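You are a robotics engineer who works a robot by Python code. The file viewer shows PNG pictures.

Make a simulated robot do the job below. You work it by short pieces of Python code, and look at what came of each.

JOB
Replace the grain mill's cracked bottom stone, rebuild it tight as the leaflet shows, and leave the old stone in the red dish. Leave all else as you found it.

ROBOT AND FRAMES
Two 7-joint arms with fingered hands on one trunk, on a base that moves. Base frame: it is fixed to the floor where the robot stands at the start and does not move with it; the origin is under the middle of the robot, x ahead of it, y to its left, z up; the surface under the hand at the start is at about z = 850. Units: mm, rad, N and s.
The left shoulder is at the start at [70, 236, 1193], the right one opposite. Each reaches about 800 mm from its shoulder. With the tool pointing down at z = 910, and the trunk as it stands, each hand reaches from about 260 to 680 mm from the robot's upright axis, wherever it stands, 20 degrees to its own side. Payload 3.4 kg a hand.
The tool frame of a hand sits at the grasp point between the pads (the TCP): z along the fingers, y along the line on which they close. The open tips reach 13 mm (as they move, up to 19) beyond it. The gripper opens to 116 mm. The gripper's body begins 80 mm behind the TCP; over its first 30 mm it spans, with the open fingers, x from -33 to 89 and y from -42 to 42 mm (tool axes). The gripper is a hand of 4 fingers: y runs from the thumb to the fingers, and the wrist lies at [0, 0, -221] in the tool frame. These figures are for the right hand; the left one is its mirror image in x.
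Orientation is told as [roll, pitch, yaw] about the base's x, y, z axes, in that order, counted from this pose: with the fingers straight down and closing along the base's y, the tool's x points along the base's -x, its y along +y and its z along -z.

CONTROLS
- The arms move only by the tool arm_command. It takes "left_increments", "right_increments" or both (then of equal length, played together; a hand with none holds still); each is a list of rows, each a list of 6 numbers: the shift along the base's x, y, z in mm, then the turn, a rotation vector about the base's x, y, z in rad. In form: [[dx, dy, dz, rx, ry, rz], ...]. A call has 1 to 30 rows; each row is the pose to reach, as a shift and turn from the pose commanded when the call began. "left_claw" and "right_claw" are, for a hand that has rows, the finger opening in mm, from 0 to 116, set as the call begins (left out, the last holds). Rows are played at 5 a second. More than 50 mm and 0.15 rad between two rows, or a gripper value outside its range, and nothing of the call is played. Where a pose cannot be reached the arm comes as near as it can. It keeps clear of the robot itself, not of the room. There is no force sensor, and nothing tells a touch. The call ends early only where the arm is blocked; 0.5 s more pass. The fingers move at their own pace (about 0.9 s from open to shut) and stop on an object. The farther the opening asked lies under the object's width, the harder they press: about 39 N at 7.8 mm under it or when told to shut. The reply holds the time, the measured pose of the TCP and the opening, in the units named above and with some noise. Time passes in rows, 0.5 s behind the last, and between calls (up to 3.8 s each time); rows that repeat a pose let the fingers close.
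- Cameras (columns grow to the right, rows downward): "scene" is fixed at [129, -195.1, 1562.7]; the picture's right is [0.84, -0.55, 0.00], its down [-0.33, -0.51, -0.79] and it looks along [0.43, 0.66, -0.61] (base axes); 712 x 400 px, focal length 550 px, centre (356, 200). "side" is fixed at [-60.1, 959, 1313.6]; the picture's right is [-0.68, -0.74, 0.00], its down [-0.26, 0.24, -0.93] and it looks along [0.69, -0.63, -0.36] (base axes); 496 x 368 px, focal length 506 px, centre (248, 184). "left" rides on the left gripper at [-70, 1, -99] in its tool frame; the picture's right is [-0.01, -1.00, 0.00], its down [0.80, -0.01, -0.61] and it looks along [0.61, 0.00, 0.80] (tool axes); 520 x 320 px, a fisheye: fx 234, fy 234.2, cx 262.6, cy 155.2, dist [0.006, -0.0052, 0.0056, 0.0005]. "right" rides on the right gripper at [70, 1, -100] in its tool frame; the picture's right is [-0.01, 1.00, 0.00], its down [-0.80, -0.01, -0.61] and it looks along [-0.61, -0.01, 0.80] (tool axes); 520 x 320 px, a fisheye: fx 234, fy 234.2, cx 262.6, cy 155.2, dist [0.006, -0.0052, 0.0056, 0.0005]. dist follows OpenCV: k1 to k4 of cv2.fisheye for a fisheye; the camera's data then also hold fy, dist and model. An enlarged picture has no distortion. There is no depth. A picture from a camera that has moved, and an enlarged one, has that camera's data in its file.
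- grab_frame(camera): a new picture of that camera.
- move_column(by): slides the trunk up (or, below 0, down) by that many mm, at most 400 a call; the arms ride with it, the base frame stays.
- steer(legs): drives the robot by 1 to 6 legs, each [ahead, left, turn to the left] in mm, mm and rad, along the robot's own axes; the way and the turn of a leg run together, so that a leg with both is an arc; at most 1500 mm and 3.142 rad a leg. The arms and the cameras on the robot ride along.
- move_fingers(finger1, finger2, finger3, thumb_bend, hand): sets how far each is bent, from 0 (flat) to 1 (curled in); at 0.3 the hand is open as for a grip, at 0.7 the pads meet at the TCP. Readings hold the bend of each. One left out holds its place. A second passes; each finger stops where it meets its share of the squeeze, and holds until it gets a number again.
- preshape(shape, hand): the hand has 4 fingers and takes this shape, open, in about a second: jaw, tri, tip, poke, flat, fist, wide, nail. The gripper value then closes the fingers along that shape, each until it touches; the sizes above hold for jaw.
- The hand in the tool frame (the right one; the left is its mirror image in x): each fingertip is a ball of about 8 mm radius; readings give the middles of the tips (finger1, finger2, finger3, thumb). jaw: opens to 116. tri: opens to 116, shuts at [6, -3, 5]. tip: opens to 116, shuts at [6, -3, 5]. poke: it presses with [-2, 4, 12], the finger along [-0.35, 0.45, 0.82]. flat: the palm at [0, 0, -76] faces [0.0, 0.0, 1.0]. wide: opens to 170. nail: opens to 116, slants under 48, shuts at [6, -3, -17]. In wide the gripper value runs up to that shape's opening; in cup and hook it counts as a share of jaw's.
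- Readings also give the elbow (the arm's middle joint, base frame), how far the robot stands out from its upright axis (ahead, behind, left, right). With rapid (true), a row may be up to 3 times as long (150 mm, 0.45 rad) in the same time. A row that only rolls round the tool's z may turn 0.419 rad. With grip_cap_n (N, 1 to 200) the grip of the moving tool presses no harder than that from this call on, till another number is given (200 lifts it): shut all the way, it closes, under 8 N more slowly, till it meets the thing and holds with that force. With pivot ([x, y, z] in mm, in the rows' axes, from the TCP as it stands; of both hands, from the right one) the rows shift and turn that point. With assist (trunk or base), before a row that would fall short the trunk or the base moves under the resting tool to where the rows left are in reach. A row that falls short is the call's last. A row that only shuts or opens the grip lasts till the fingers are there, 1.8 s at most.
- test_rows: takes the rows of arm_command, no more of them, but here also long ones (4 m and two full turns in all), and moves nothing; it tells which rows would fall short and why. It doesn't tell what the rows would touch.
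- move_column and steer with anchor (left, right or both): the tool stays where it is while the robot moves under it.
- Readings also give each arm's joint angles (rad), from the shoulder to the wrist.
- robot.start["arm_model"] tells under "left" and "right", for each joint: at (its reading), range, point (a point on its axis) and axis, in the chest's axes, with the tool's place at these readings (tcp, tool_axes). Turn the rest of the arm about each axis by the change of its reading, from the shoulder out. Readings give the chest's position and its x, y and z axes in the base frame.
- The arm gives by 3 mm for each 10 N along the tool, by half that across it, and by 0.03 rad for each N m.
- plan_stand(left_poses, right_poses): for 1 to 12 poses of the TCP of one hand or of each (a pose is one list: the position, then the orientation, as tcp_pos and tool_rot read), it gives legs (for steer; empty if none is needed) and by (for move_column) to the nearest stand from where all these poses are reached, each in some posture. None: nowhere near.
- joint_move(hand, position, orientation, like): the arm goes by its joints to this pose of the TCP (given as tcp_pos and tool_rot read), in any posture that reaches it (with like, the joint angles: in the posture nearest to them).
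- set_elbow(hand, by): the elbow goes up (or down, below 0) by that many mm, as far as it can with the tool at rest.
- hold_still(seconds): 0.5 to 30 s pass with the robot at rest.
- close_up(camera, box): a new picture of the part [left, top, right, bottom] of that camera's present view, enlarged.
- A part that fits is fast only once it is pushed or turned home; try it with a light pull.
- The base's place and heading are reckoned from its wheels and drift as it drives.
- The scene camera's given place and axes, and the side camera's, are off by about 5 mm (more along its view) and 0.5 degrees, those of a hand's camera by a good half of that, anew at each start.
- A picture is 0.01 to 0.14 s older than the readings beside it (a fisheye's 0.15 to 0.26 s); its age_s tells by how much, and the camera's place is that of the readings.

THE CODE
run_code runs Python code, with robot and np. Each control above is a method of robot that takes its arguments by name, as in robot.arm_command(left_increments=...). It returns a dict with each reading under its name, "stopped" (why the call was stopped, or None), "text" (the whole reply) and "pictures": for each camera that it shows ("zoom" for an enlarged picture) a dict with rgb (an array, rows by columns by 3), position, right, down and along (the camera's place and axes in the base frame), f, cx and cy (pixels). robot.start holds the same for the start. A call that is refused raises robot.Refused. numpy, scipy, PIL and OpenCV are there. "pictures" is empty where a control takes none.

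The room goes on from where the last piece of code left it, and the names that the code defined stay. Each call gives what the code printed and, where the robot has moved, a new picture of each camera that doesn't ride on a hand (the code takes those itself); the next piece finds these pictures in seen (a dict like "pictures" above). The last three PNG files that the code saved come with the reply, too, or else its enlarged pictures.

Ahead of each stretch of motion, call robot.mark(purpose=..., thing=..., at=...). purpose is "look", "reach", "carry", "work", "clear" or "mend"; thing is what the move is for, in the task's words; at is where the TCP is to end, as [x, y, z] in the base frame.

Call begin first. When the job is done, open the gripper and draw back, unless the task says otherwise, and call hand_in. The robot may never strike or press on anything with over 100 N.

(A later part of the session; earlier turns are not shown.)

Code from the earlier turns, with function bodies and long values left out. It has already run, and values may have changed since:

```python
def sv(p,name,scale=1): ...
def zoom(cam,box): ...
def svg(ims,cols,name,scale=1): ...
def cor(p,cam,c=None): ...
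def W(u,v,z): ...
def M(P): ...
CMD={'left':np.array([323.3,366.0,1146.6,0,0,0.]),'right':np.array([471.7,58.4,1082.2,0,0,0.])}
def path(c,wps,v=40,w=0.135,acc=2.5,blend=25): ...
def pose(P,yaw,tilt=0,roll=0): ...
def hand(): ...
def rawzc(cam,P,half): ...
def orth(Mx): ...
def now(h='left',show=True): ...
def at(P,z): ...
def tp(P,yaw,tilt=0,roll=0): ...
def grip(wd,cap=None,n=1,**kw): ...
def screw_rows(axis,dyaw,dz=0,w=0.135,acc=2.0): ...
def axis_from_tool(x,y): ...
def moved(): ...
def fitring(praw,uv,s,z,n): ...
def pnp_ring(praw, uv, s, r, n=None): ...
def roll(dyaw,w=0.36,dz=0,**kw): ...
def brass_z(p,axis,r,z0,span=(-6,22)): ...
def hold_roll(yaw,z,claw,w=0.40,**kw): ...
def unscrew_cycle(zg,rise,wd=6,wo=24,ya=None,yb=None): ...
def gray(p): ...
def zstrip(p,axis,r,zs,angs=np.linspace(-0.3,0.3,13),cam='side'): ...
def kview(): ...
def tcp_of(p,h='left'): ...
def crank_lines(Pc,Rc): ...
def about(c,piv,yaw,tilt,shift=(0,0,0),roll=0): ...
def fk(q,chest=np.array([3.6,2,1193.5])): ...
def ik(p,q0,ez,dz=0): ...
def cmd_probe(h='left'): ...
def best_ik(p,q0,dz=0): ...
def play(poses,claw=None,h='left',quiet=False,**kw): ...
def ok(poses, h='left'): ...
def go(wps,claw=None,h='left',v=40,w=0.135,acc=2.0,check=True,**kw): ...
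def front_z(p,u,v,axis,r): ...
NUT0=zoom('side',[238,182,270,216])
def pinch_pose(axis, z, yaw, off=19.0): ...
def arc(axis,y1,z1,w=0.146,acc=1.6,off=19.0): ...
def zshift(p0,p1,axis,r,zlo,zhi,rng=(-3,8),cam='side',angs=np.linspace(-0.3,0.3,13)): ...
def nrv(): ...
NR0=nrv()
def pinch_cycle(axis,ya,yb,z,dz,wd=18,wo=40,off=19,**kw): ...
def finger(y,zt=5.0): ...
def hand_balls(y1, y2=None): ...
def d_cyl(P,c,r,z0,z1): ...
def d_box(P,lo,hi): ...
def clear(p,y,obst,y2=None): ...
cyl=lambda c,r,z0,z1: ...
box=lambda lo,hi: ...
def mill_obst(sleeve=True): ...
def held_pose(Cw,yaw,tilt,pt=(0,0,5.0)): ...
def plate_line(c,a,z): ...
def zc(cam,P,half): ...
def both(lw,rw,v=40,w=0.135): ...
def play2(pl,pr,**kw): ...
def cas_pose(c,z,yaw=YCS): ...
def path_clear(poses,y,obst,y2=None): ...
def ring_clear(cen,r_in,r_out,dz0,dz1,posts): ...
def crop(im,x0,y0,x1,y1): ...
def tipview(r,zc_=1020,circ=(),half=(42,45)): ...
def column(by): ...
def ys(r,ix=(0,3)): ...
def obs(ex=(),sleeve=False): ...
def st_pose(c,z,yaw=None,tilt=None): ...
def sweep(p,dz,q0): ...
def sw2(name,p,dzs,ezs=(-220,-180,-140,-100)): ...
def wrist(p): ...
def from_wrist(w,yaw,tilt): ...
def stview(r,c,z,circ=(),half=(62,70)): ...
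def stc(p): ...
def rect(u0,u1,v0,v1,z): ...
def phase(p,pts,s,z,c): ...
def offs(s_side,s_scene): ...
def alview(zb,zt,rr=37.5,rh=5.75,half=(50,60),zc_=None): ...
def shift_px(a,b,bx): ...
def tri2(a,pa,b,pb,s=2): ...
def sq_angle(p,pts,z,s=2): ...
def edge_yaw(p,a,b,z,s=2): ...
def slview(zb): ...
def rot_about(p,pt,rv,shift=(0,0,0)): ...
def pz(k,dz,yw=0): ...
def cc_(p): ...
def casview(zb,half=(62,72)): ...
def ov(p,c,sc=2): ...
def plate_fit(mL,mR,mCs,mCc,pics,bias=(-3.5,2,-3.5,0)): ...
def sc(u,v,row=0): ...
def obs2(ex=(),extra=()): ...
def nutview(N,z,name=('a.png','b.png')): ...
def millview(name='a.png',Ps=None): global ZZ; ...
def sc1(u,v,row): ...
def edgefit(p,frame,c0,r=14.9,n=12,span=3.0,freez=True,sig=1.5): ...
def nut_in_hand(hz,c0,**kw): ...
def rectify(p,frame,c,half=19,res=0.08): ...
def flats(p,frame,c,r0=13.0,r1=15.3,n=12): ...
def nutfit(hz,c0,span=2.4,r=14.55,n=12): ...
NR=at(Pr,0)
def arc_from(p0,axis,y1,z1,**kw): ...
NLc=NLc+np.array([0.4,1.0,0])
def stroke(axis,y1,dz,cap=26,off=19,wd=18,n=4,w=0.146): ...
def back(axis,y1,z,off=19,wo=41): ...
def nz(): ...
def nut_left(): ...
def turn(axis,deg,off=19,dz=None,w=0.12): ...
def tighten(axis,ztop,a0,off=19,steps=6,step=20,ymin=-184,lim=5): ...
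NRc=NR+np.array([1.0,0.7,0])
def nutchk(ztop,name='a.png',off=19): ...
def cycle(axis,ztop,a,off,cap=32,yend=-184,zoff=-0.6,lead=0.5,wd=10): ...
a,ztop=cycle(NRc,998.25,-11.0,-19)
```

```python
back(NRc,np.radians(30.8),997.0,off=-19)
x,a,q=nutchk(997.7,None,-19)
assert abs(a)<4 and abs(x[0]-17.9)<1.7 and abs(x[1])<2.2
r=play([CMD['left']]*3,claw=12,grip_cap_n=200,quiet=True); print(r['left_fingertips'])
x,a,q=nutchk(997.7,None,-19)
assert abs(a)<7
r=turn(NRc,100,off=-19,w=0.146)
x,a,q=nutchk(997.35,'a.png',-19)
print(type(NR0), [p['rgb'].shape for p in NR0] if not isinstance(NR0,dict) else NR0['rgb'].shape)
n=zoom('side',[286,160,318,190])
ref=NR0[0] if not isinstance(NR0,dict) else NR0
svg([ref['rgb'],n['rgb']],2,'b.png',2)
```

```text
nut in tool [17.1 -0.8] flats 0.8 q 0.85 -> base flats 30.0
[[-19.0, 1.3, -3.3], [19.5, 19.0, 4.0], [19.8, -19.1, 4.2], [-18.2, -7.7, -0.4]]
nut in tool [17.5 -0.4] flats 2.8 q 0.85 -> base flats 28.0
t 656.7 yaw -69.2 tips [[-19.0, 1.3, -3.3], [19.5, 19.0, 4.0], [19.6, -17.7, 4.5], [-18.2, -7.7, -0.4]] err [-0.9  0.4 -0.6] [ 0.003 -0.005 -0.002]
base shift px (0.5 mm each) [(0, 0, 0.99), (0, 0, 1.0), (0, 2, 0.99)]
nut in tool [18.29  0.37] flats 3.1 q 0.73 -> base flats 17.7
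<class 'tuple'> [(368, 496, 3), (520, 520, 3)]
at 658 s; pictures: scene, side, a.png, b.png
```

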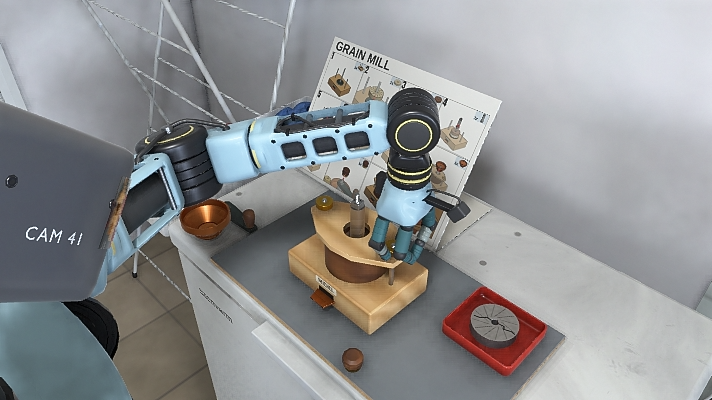

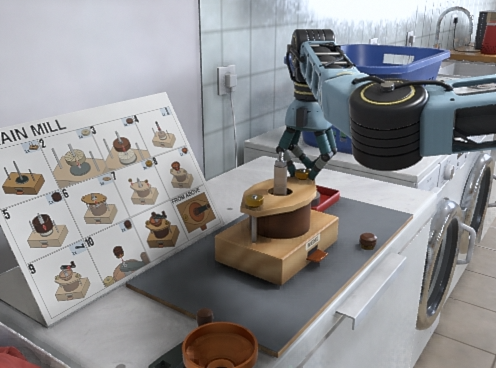

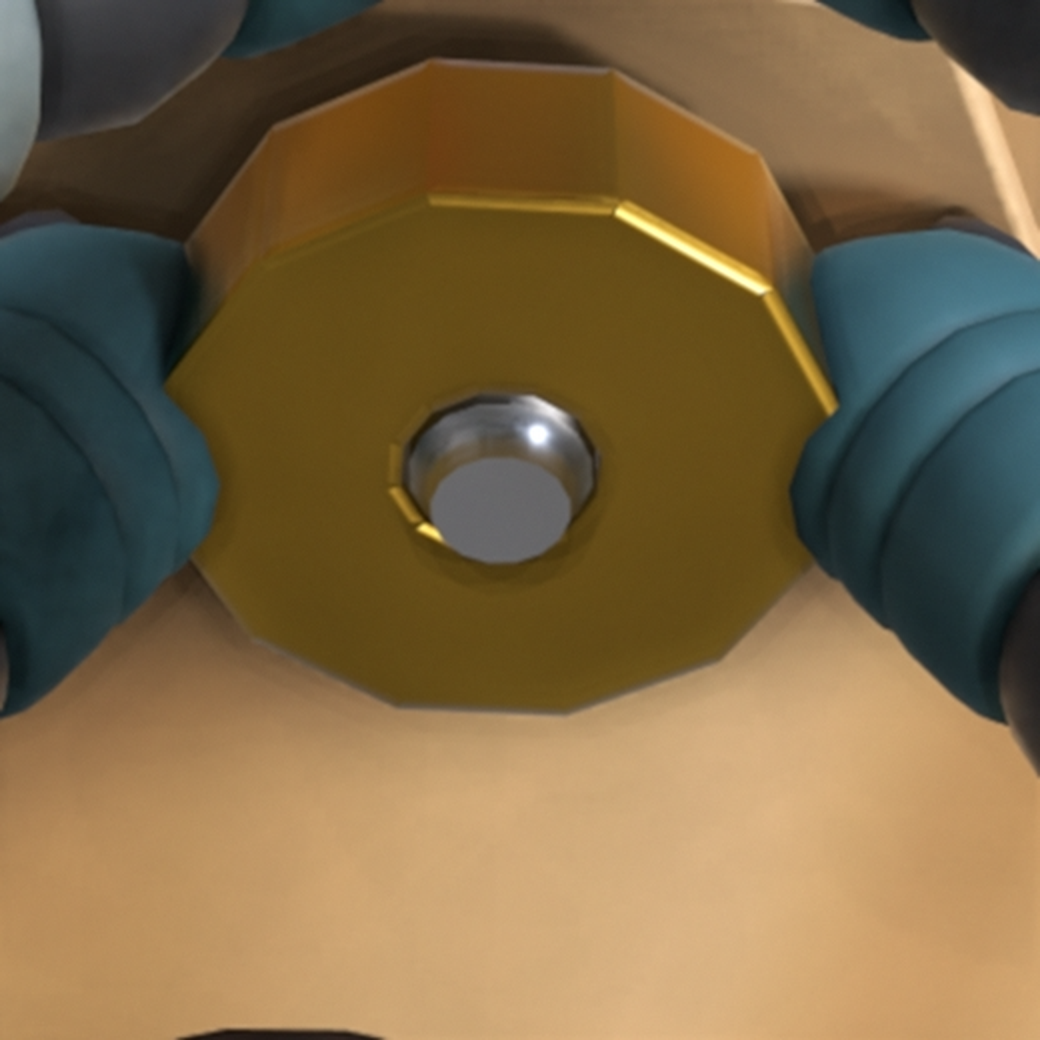

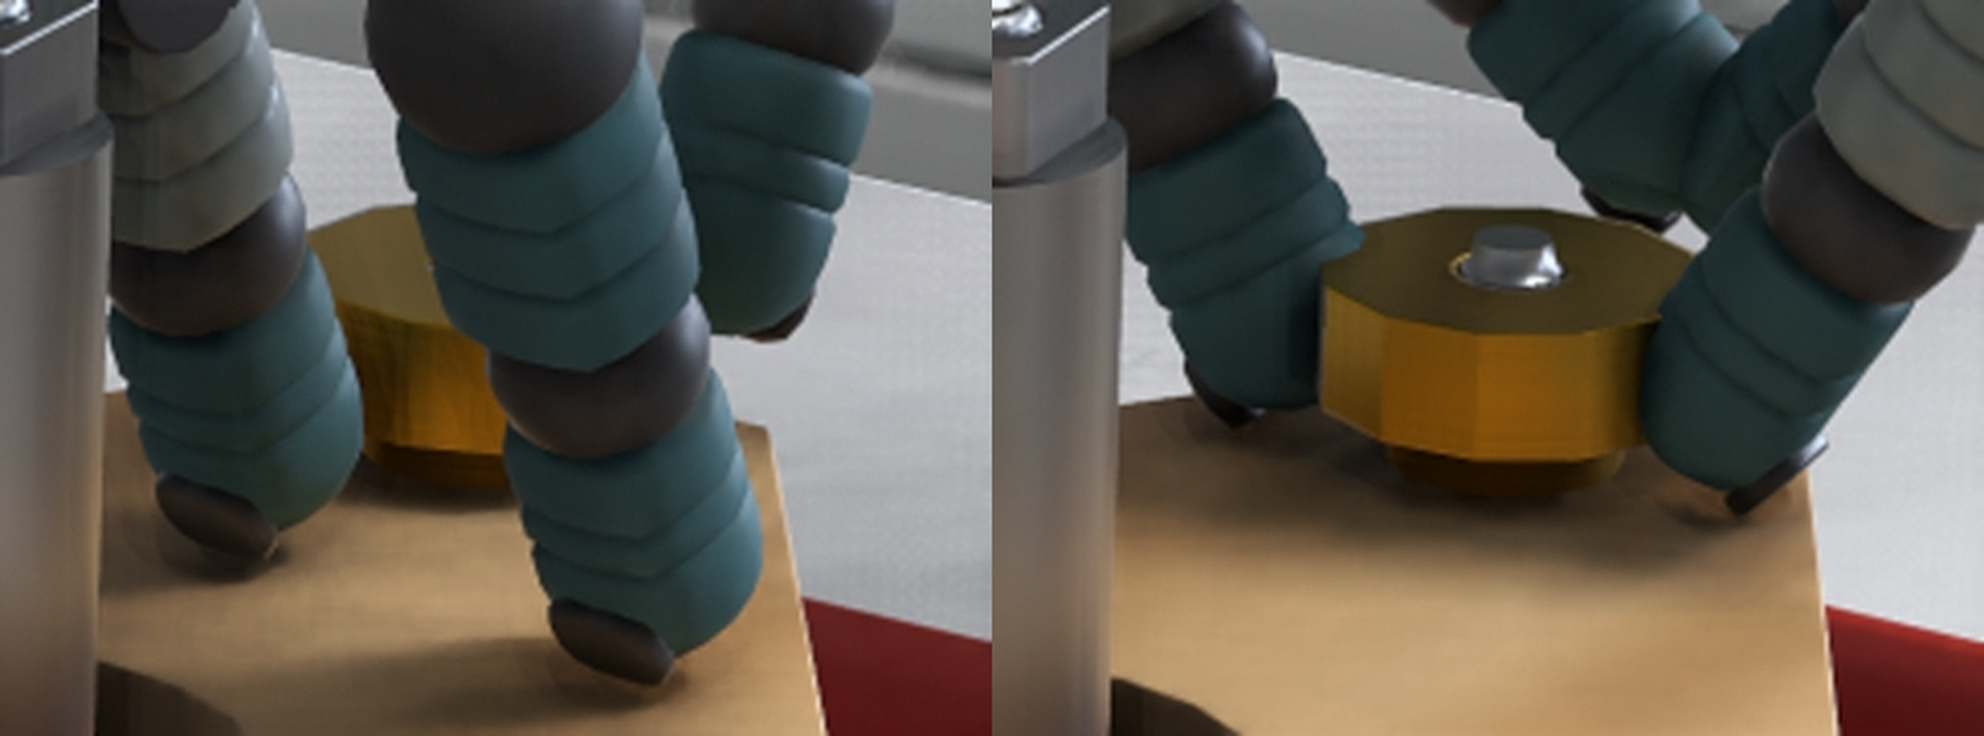

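```python
def tighten(axis,ztop,a0,off=19,steps=6,step=20,ymin=-184.5,lim=4):
    x0=-18.6 if off>0 else 18.2; x=None; a=a0
    for k in range(steps):
        if np.degrees(CMD['left'][5])-step<ymin: print('end of range'); break
        r=turn(axis,step,off=off); ztop-=step/288
        x,a,q=nutchk(ztop,off=off)
        d=(a-a0+25)%30-25; print('   lag %.1f'%-d)
        if abs(d)>lim or abs(x[0]-x0)>2.0 or a<-8: break
        a0=a
    return x,a,ztop
x,a,ztop=tighten(NRc,997.35,a,off=-19,steps=5,step=22.9)
n=zoom('side',[286,160,318,190]); svg([ref['rgb'],n['rgb']],2,'b.png',2)
```

```text
t 661.7 yaw -92.1 tips [[-19.0, 1.3, -3.3], [19.5, 19.0, 4.0], [19.6, -17.7, 4.5], [-18.2, -7.7, -0.4]] err [-0.5  1.   0.5] [-0.    -0.003 -0.005]
base shift px (0.5 mm each) [(0, 0, 0.99), (0, 0, 1.0), (0, 0, 0.99)]
nut in tool [18.   -0.38] flats 3.1 q 0.60 -> base flats 24.8
   lag 0.0
t 665.2 yaw -115.0 tips [[-19.0, 1.3, -3.3], [19.5, 19.0, 4.0], [19.6, -17.7, 4.5], [-18.2, -7.7, -0.4]] err [ 0.5 -0.3 -0.5] [-0.001 -0.    -0.002]
base shift px (0.5 mm each) [(0, 0, 0.98), (0, 0, 1.0), (0, -1, 0.98)]
nut in tool [18.37 -0.06] flats 3.7 q 0.70 -> base flats 1.3
   lag -0.6
t 668.0 yaw -137.9 tips [[-19.0, 1.3, -3.3], [19.5, 19.0, 4.0], [19.6, -17.7, 4.5], [-18.2, -7.7, -0.4]] err [ 1.1 -0.5 -0.9] [-0.003 -0.005 -0.007]
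base shift px (0.5 mm each) [(0, 0, 0.95), (0, 0, 1.0), (0, -3, 0.98)]
nut in tool [18.49 -0.06] flats 3.7 q 0.73 -> base flats 8.4
   lag -0.0
t 671.5 yaw -160.8 tips [[-19.0, 1.3, -3.3], [19.5, 19.0, 4.0], [19.6, -17.7, 4.5], [-18.2, -7.7, -0.4]] err [ 0.5 -1.3 -0.5] [-0.005 -0.002 -0.002]
base shift px (0.5 mm each) [(0, 1, 0.93), (0, 0, 1.0), (0, -4, 0.98)]
nut in tool [18.36 -0.12] flats 3.8 q 0.79 -> base flats 15.4
   lag -0.1
t 674.5 yaw -183.7 tips [[-19.0, 1.3, -3.3], [19.5, 19.0, 4.0], [19.6, -17.7, 4.5], [-18.2, -7.7, -0.4]] err [ 0.2 -1.5 -2. ] [-0.004 -0.003 -0.002]
base shift px (0.5 mm each) [(1, 0, 0.92), (0, 0, 1.0), (0, -2, 0.97)]
nut in tool [18.13 -0.38] flats 3.9 q 0.69 -> base flats 22.4
   lag -0.1
at 676 s; pictures: scene, side, a.png, b.png
```

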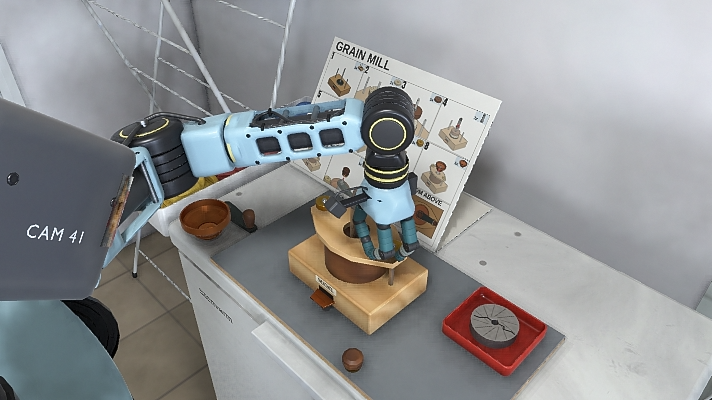

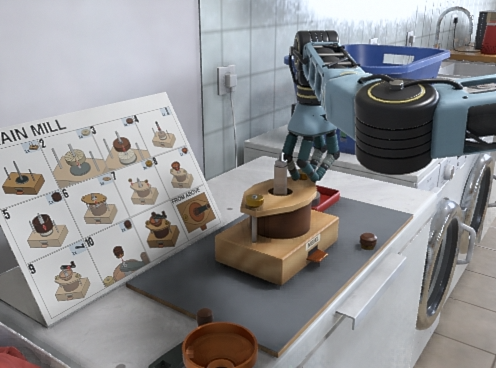

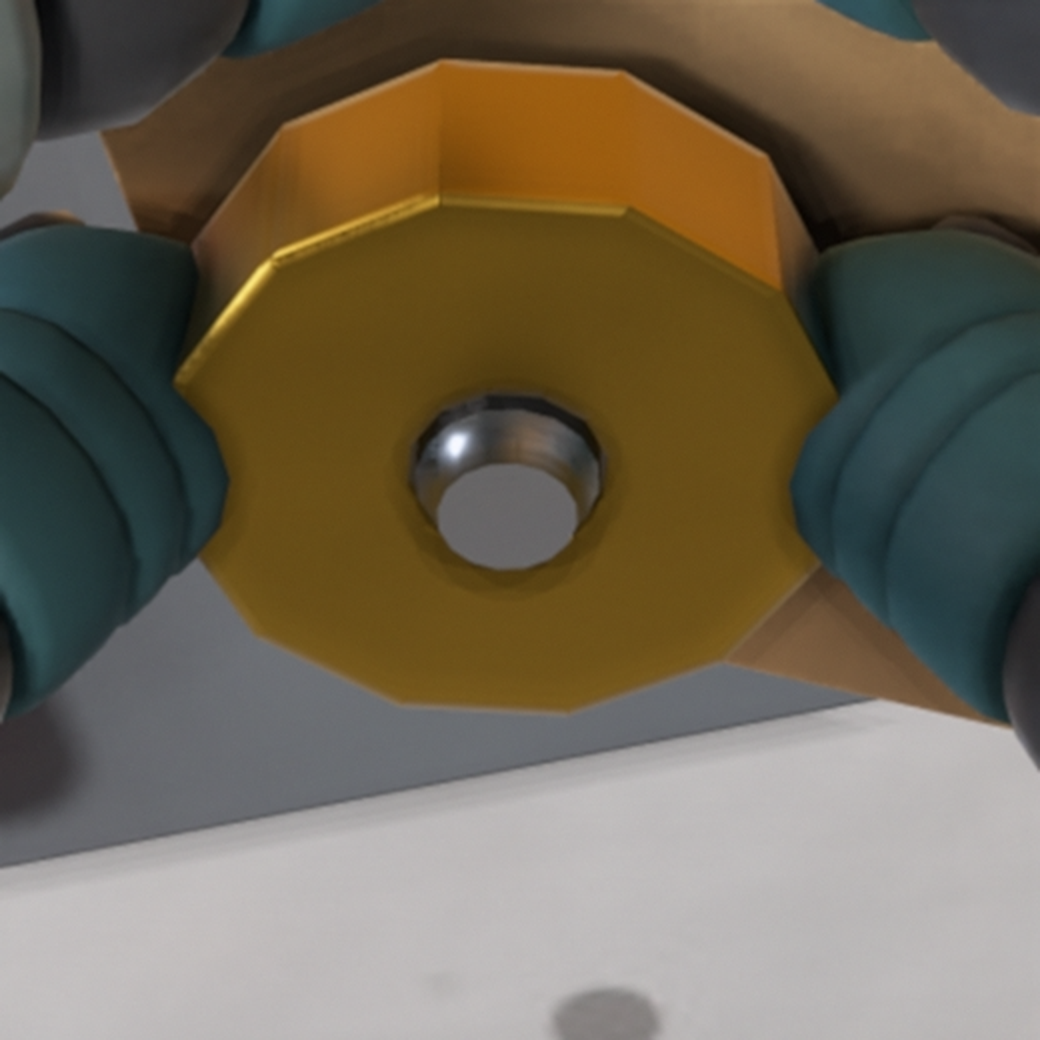

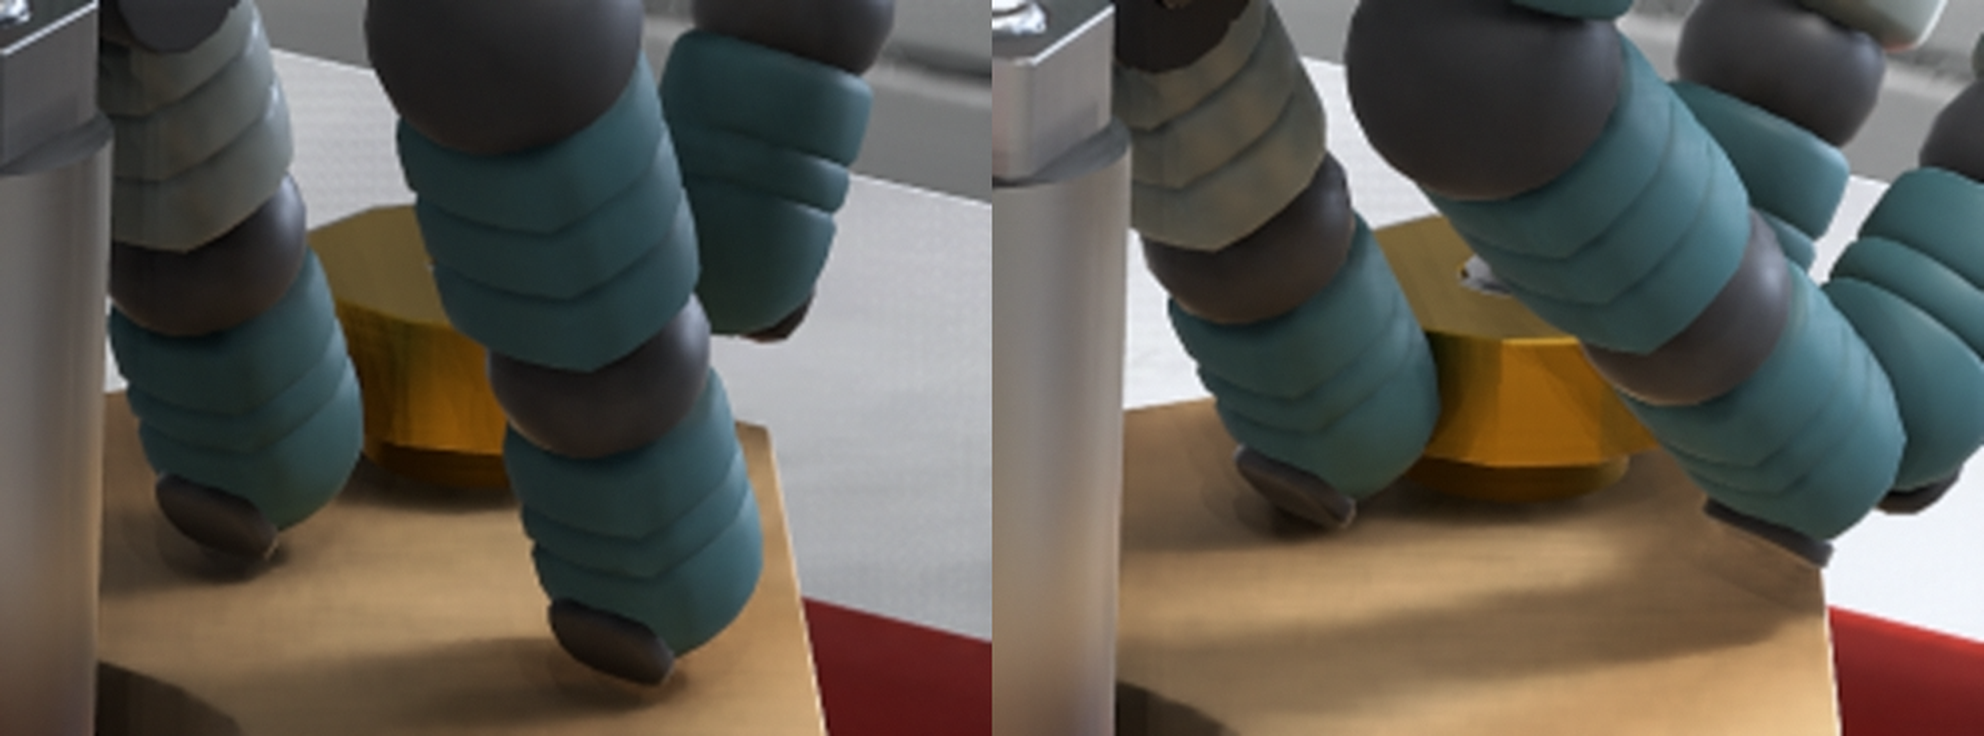

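```python
def fastflats(x,off,zt_=0.3,n=12,r=14.55,bx=None):
    hz=zoom('left',bx or ([223,70,303,140] if off>0 else [225,135,301,205]))
    a,q=flats(cor(hz,'left'),tcp_of(hz),(x[0],x[1],zt_),r0=r-2.0,r1=r+1.2,n=n); return float(a),float(q),hz
def tighten(axis,x,a0,off=19,steps=6,step=20,ymin=-184.5,lim=3.5):
    a=a0; hz=None
    for k in range(steps):
        if np.degrees(CMD['left'][5])-step<ymin: print('end of range'); break
        r=turn(axis,step,off=off)
        a,q,hz=fastflats(x,off)
        d=(a-a0+25)%30-25; print('   flats %.1f q %.2f lag %.1f'%(a,q,-d))
        if abs(d)>lim or a<-7 or q<0.4: break
        a0=a
    if hz is not None: sv(hz,'a.png',2)
    return a
back(NRc,np.radians(-64.0),996.7,off=-19)
x,a,q=nutchk(997.0,None,-19)
assert abs(a-3)<4 and abs(x[0]-17.9)<1.7 and abs(x[1])<2.2
r=play([CMD['left']]*3,claw=12,grip_cap_n=200,quiet=True); print(r['left_fingertips'])
a,q,hz=fastflats((18.2,-0.2),-19); print(a,q)
assert abs(a)<8
a=tighten(NRc,(18.2,-0.2),a,off=-19,steps=6,step=15)
n=zoom('side',[286,160,318,190]); svg([ref['rgb'],n['rgb']],2,'b.png',2)
```

```text
nut in tool [18.53  1.43] flats 3.9 q 0.80 -> base flats 22.1
[[-18.9, 2.3, -0.6], [18.8, 20.2, 4.2], [19.5, -18.9, 3.9], [-18.3, -6.2, 0.2]]
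9.583308219909668 0.6742672324180603
Traceback (most recent call last):
  File "code209", line 20, in <module>
    assert abs(a)<8
           ^^^^^^^^
AssertionError
at 687 s; pictures: scene, side, 1109_zoom.png, 1111_zoom.png
```

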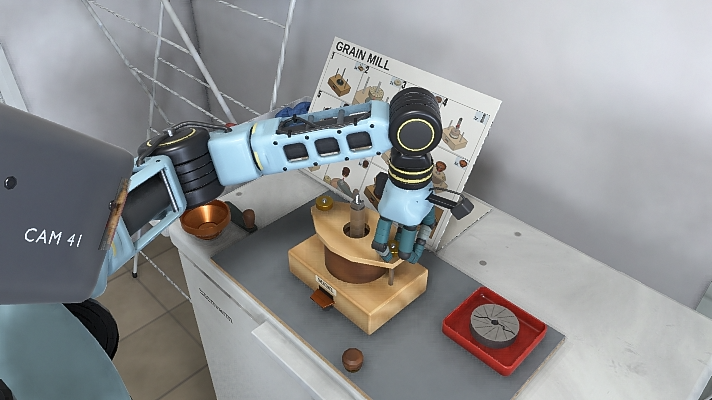

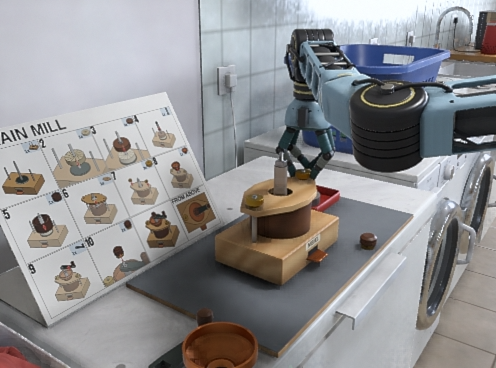

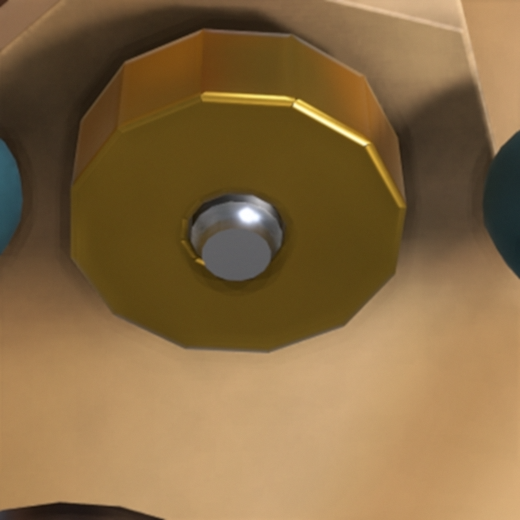

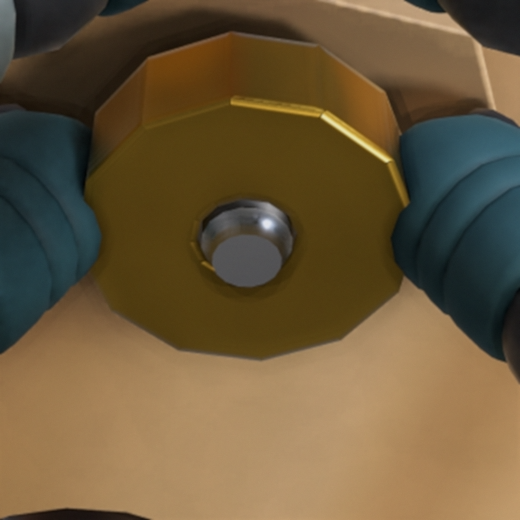

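```python
a=tighten(NRc,(18.6,0.3),a,off=-19,steps=6,step=15)
n=zoom('side',[286,160,318,190]); svg([ref['rgb'],n['rgb']],2,'b.png',2)
```

```text
t 688.3 yaw -79.0 tips [[-18.9, 2.3, -0.6], [18.8, 20.2, 4.2], [19.5, -18.9, 3.9], [-18.3, -6.2, 0.2]] err [-1.1 -1.9 -0.8] [ 0.001  0.001 -0.001]
base shift px (0.5 mm each) [(1, 0, 0.95), (0, 0, 0.99), (1, 11, 0.97)]
   flats 9.7 q 0.60 lag -0.2
t 689.6 yaw -94.0 tips [[-18.9, 2.3, -0.6], [18.8, 20.2, 4.2], [19.5, -18.9, 3.9], [-18.3, -6.2, 0.2]] err [-0.3 -0.6 -0.7] [ 0.003 -0.005  0.003]
base shift px (0.5 mm each) [(1, 0, 0.95), (1, 0, 0.99), (1, 11, 0.97)]
   flats 10.6 q 0.50 lag -0.8
t 690.8 yaw -109.0 tips [[-18.9, 2.3, -0.6], [18.8, 20.2, 4.2], [19.5, -18.9, 3.9], [-18.3, -6.2, 0.2]] err [-0.6 -1.6 -1. ] [-0.001  0.    -0.001]
base shift px (0.5 mm each) [(1, 0, 0.96), (0, 0, 0.99), (1, 11, 0.98)]
   flats 10.5 q 0.61 lag 0.1
t 692.0 yaw -124.0 tips [[-18.9, 2.3, -0.6], [18.8, 20.2, 4.2], [19.5, -18.9, 3.9], [-18.3, -6.2, 0.2]] err [-0.7 -1.8 -0.3] [-0.001 -0.004  0.004]
base shift px (0.5 mm each) [(1, 0, 0.96), (0, 0, 1.0), (1, 11, 0.97)]
   flats 9.8 q 0.69 lag 0.7
t 693.2 yaw -139.0 tips [[-18.9, 2.3, -0.6], [18.8, 20.2, 4.2], [19.5, -18.9, 3.9], [-18.3, -6.2, 0.2]] err [-1.3 -1.7 -0.2] [-0.003 -0.003  0.006]
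base shift px (0.5 mm each) [(1, 0, 0.96), (0, 0, 1.0), (1, 10, 0.98)]
   flats 9.6 q 0.70 lag 0.3
t 694.4 yaw -154.0 tips [[-18.9, 2.3, -0.6], [18.8, 20.2, 4.2], [19.5, -18.9, 3.9], [-18.3, -6.2, 0.2]] err [-0.5 -2.   0. ] [-0.003  0.004  0.007]
base shift px (0.5 mm each) [(1, 0, 0.96), (0, 0, 1.0), (1, 11, 0.98)]
   flats 8.9 q 0.74 lag 0.7
at 694 s; pictures: scene, side, a.png, b.png
```

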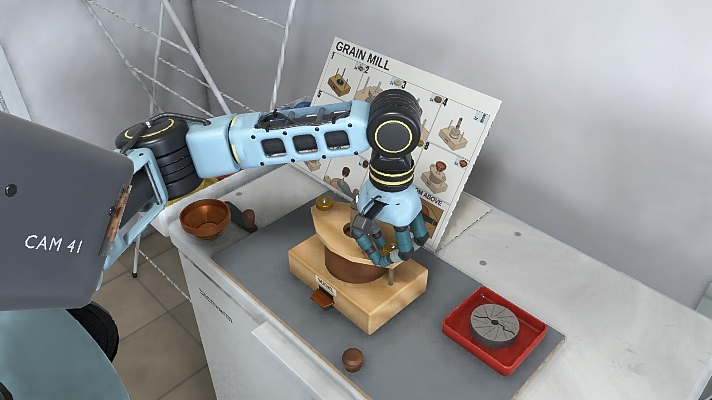

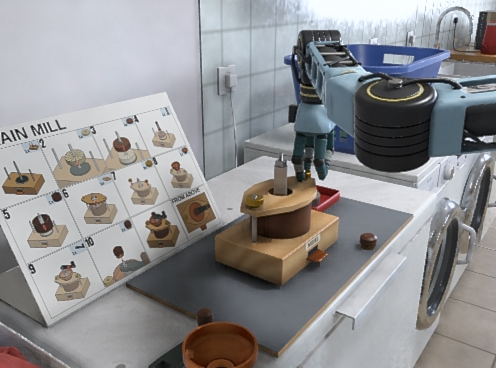

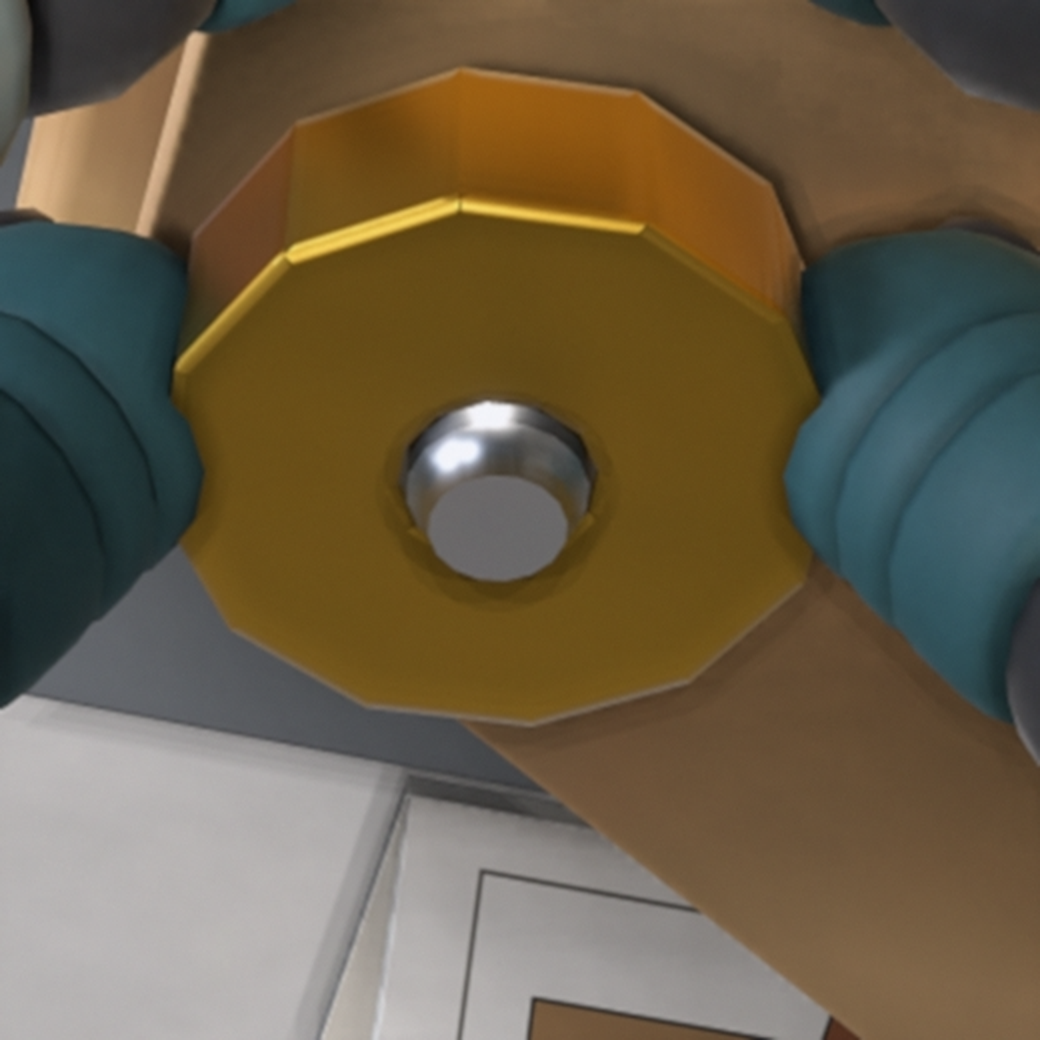

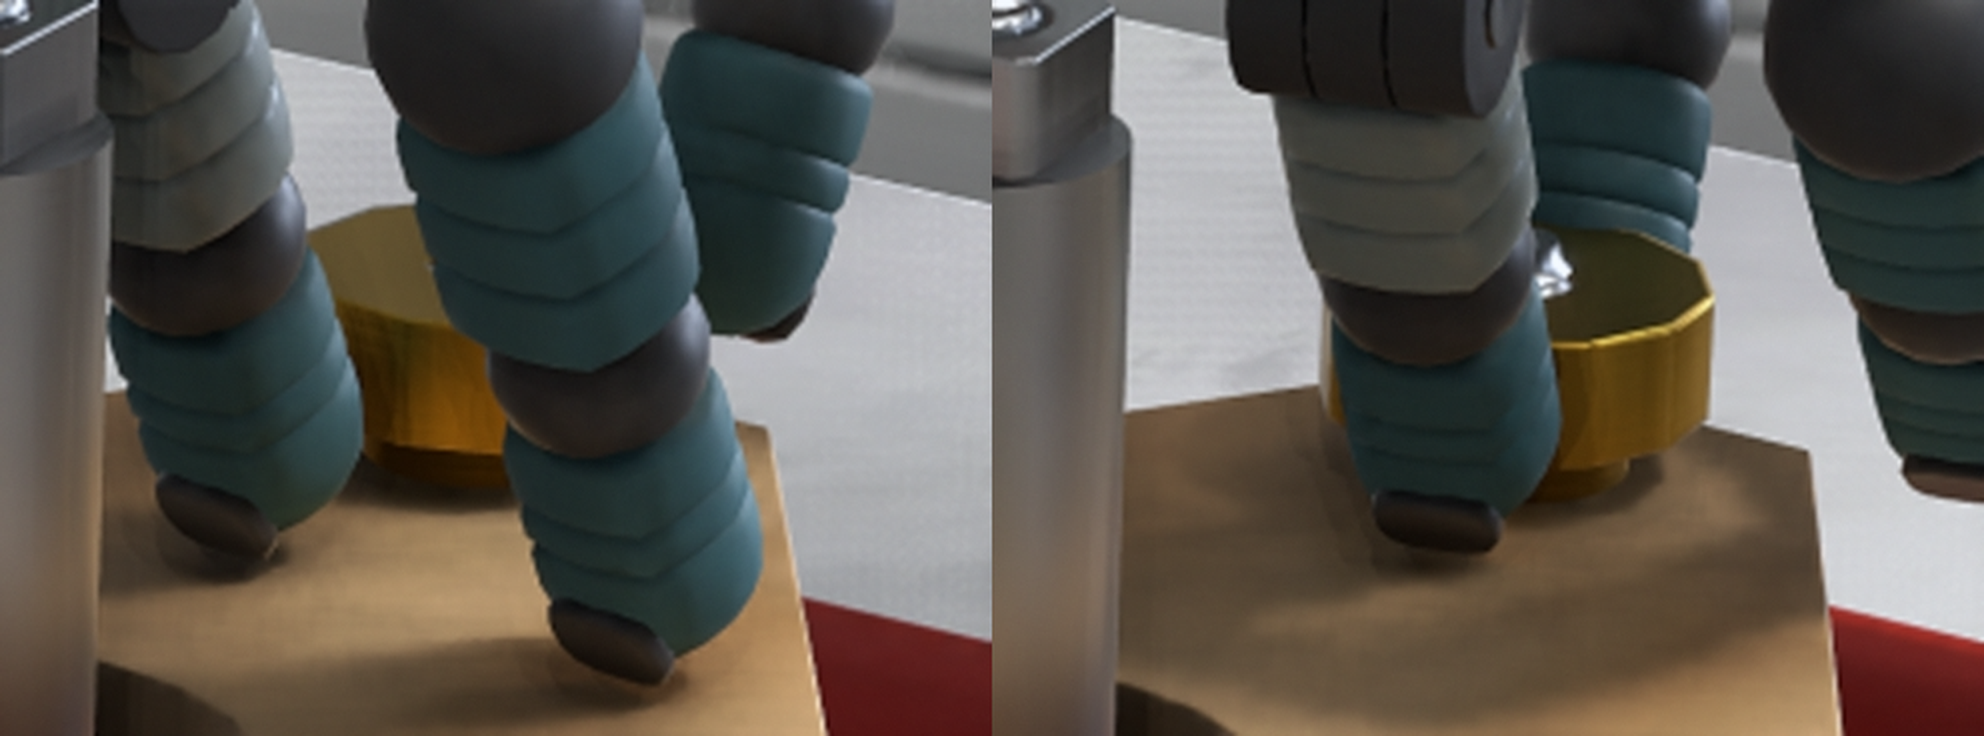

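```python
a=tighten(NRc,(18.6,0.3),a,off=-19,steps=2,step=15)
n=zoom('side',[286,160,318,190]); svg([ref['rgb'],n['rgb']],2,'b.png',2)
n2=nut_left(); svg([NUT0['rgb'],n2['rgb']],2,'c.png',2)
```

```text
t 695.7 yaw -169.0 tips [[-18.9, 2.3, -0.6], [18.8, 20.2, 4.2], [19.5, -18.9, 3.9], [-18.3, -6.2, 0.2]] err [-0.7 -1.1  0.6] [-0.006 -0.001  0.008]
base shift px (0.5 mm each) [(1, 0, 0.96), (0, 0, 1.0), (1, 10, 0.98)]
   flats 7.9 q 0.73 lag 0.9
t 697.0 yaw -184.0 tips [[-18.9, 2.3, -0.6], [18.8, 20.2, 4.2], [19.5, -18.9, 3.9], [-18.3, -6.2, 0.2]] err [-0.3 -1.8  0.7] [-0.004 -0.001  0.011]
base shift px (0.5 mm each) [(1, 0, 0.96), (0, 0, 0.99), (1, 10, 0.97)]
   flats 7.1 q 0.63 lag 0.8
stud (-0.95, 0.75) nut (-1.05, 0.9) left mm -0.10 deg -29
at 697 s; pictures: scene, side, a.png, b.png, c.png
```

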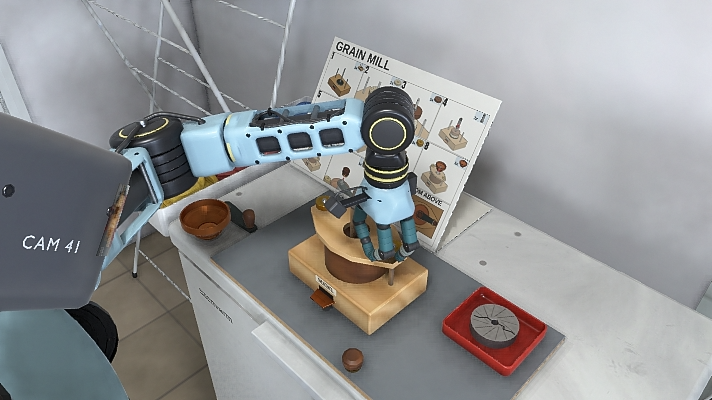

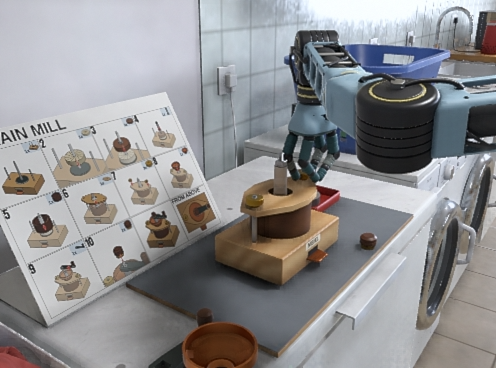

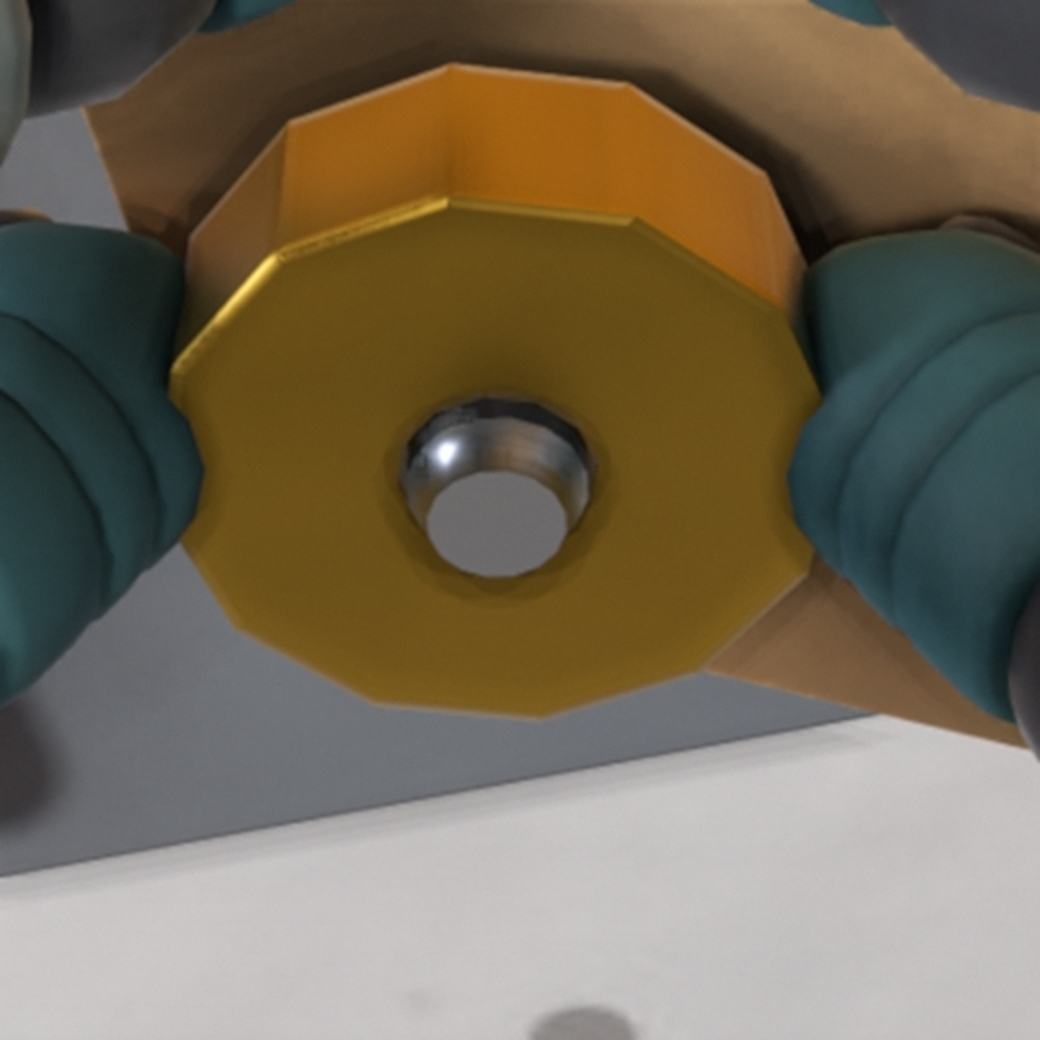

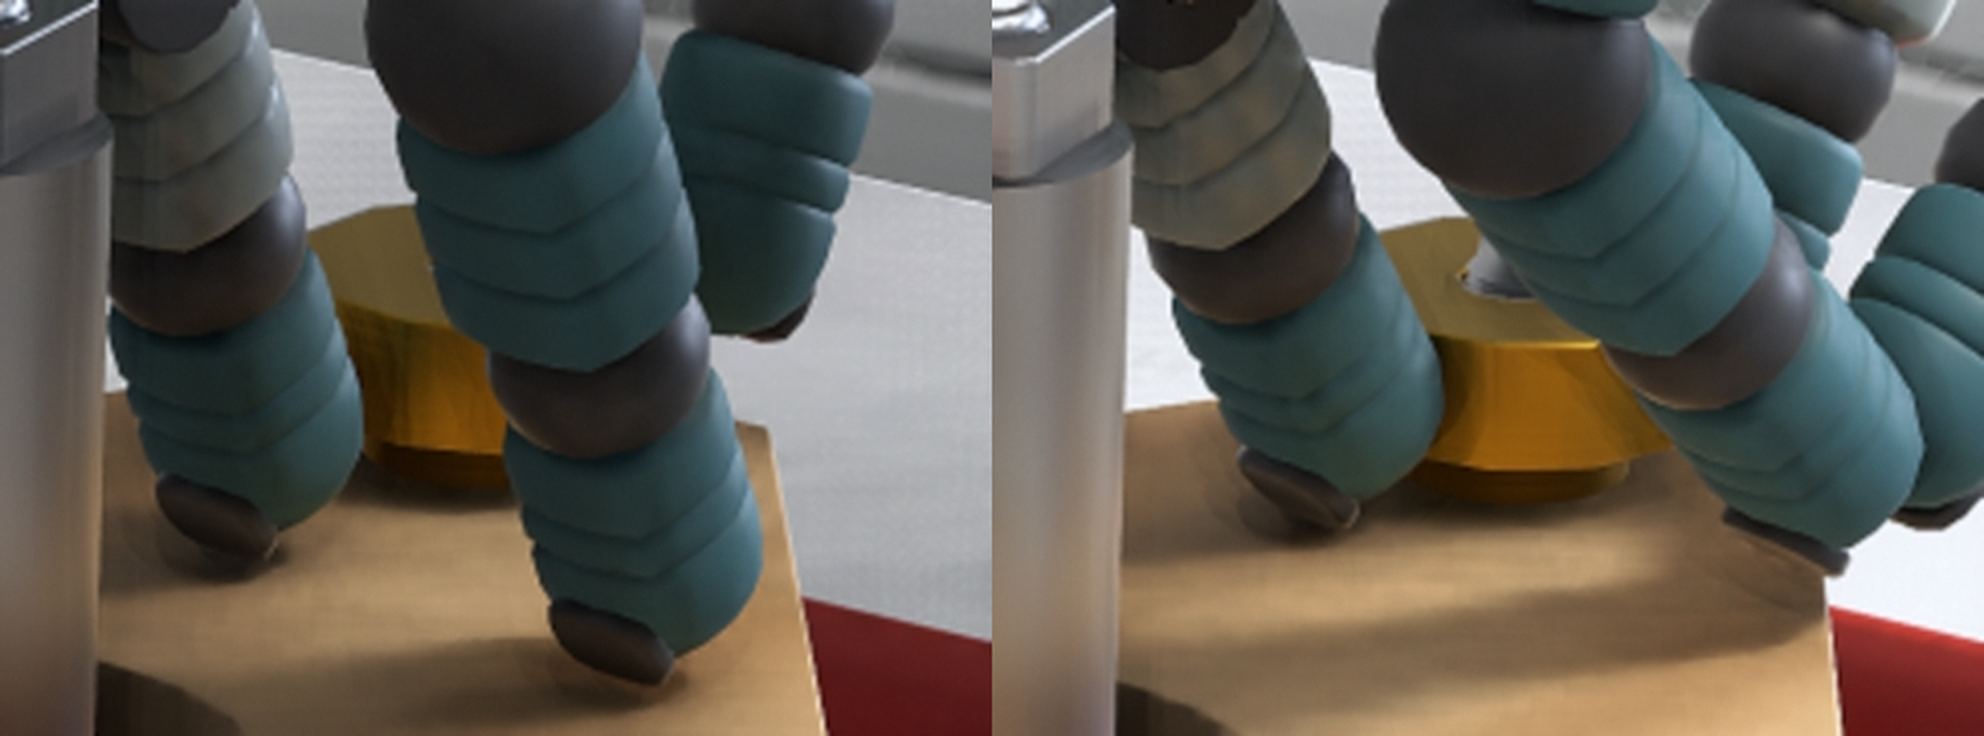

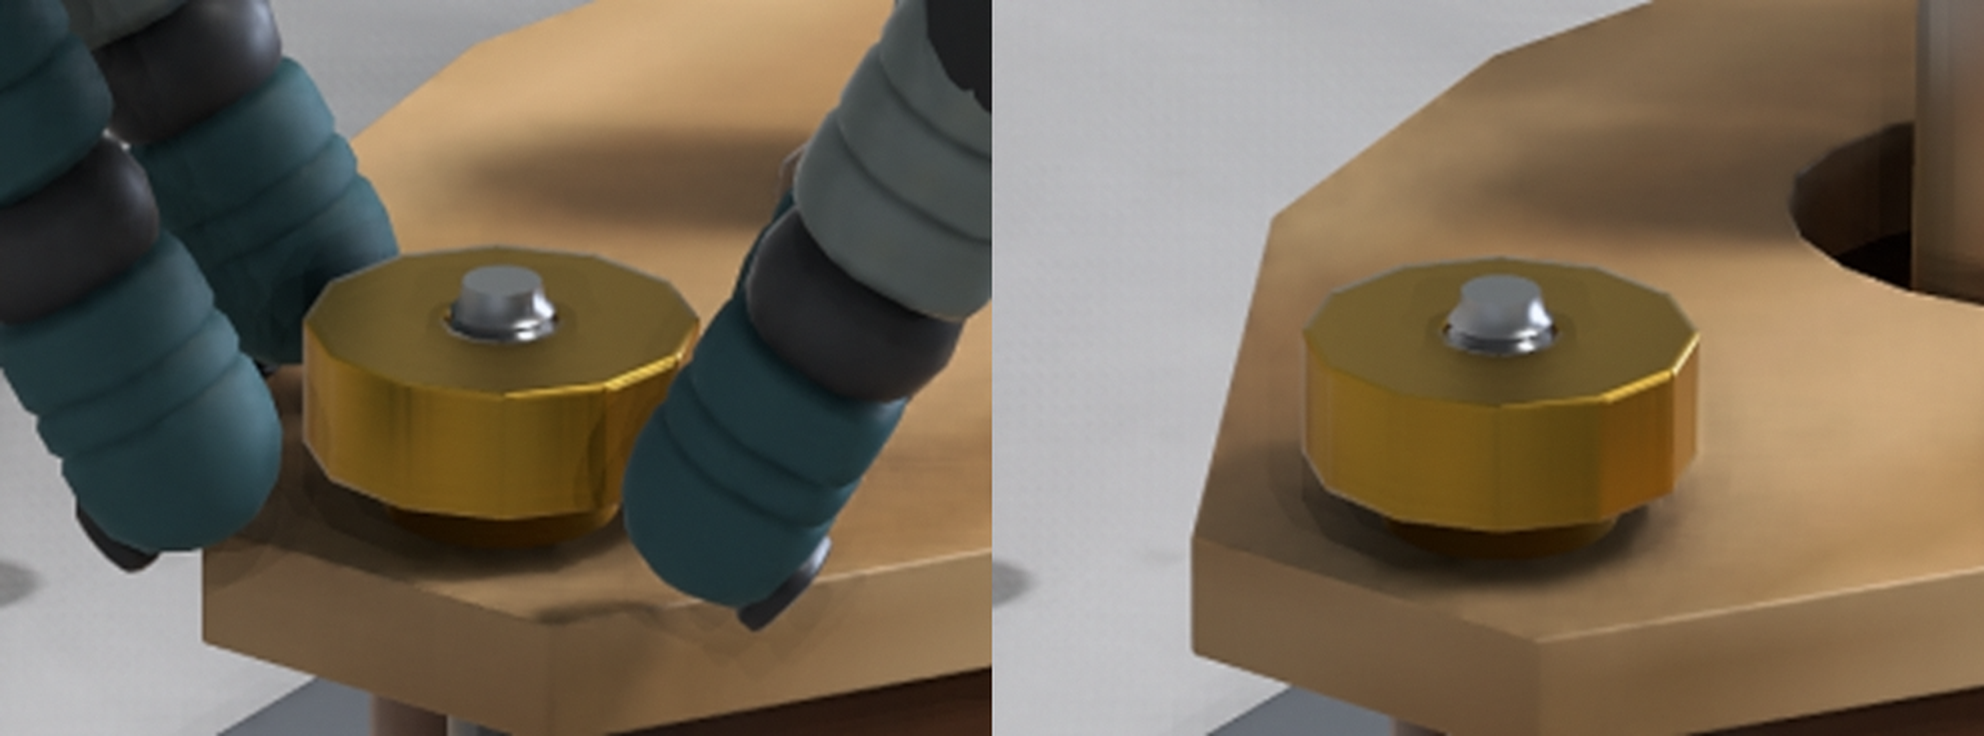

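```python
c=CMD['left'].copy()
yl=np.radians(-55.0)
gL=pinch_pose(NLc+np.array([0.0,-0.6,0]),996.8,yl,19)
a1=c.copy(); a1[2]=1040
a2=pose(W(-35,-45,1078),-2.6)
a3=pose(W(-25,65,1078),-1.45)
a4=gL.copy(); a4[2]=1035
pp=[c]+path(c,[(a1,25),a2,a3,(a4,35),(gL,16)],w=0.27,acc=2)
print(len(pp),ok(pp),path_clear(pp[1:],28.5,obs2())[:5])
for p in pp: print(M(p[:3]).round(0),p[5].round(2),end='; ')
```

```text
16 True [(2.0, 'plate', 'tip'), (2.7, 'nutL', 'tip'), (4.7, 'nutR', 'tip'), (7.2, 'sleeve', 'prox'), (11.4, 'spindle', 'tip')]
[-21. -72. 996.] -3.21; [ -21.  -72. 1002.] -3.21; [ -21.  -72. 1019.] -3.21; [ -23.  -68. 1041.] -3.12; [ -28.  -59. 1059.] -2.91; [ -32.  -45. 1072.] -2.65; [ -33.  -25. 1078.] -2.39; [ -31.    0. 1078.] -2.13; [ -29.   25. 1078.] -1.87; [ -26.   50. 1077.] -1.61; [ -20.   71. 1067.] -1.35; [ -12.   87. 1047.] -1.1; [  -7.   95. 1027.] -0.98; [  -6.   96. 1012.] -0.96; [  -6.   96. 1000.] -0.96; [ -6.  96. 997.] -0.96;
at 697 s; pictures: scene, side
```

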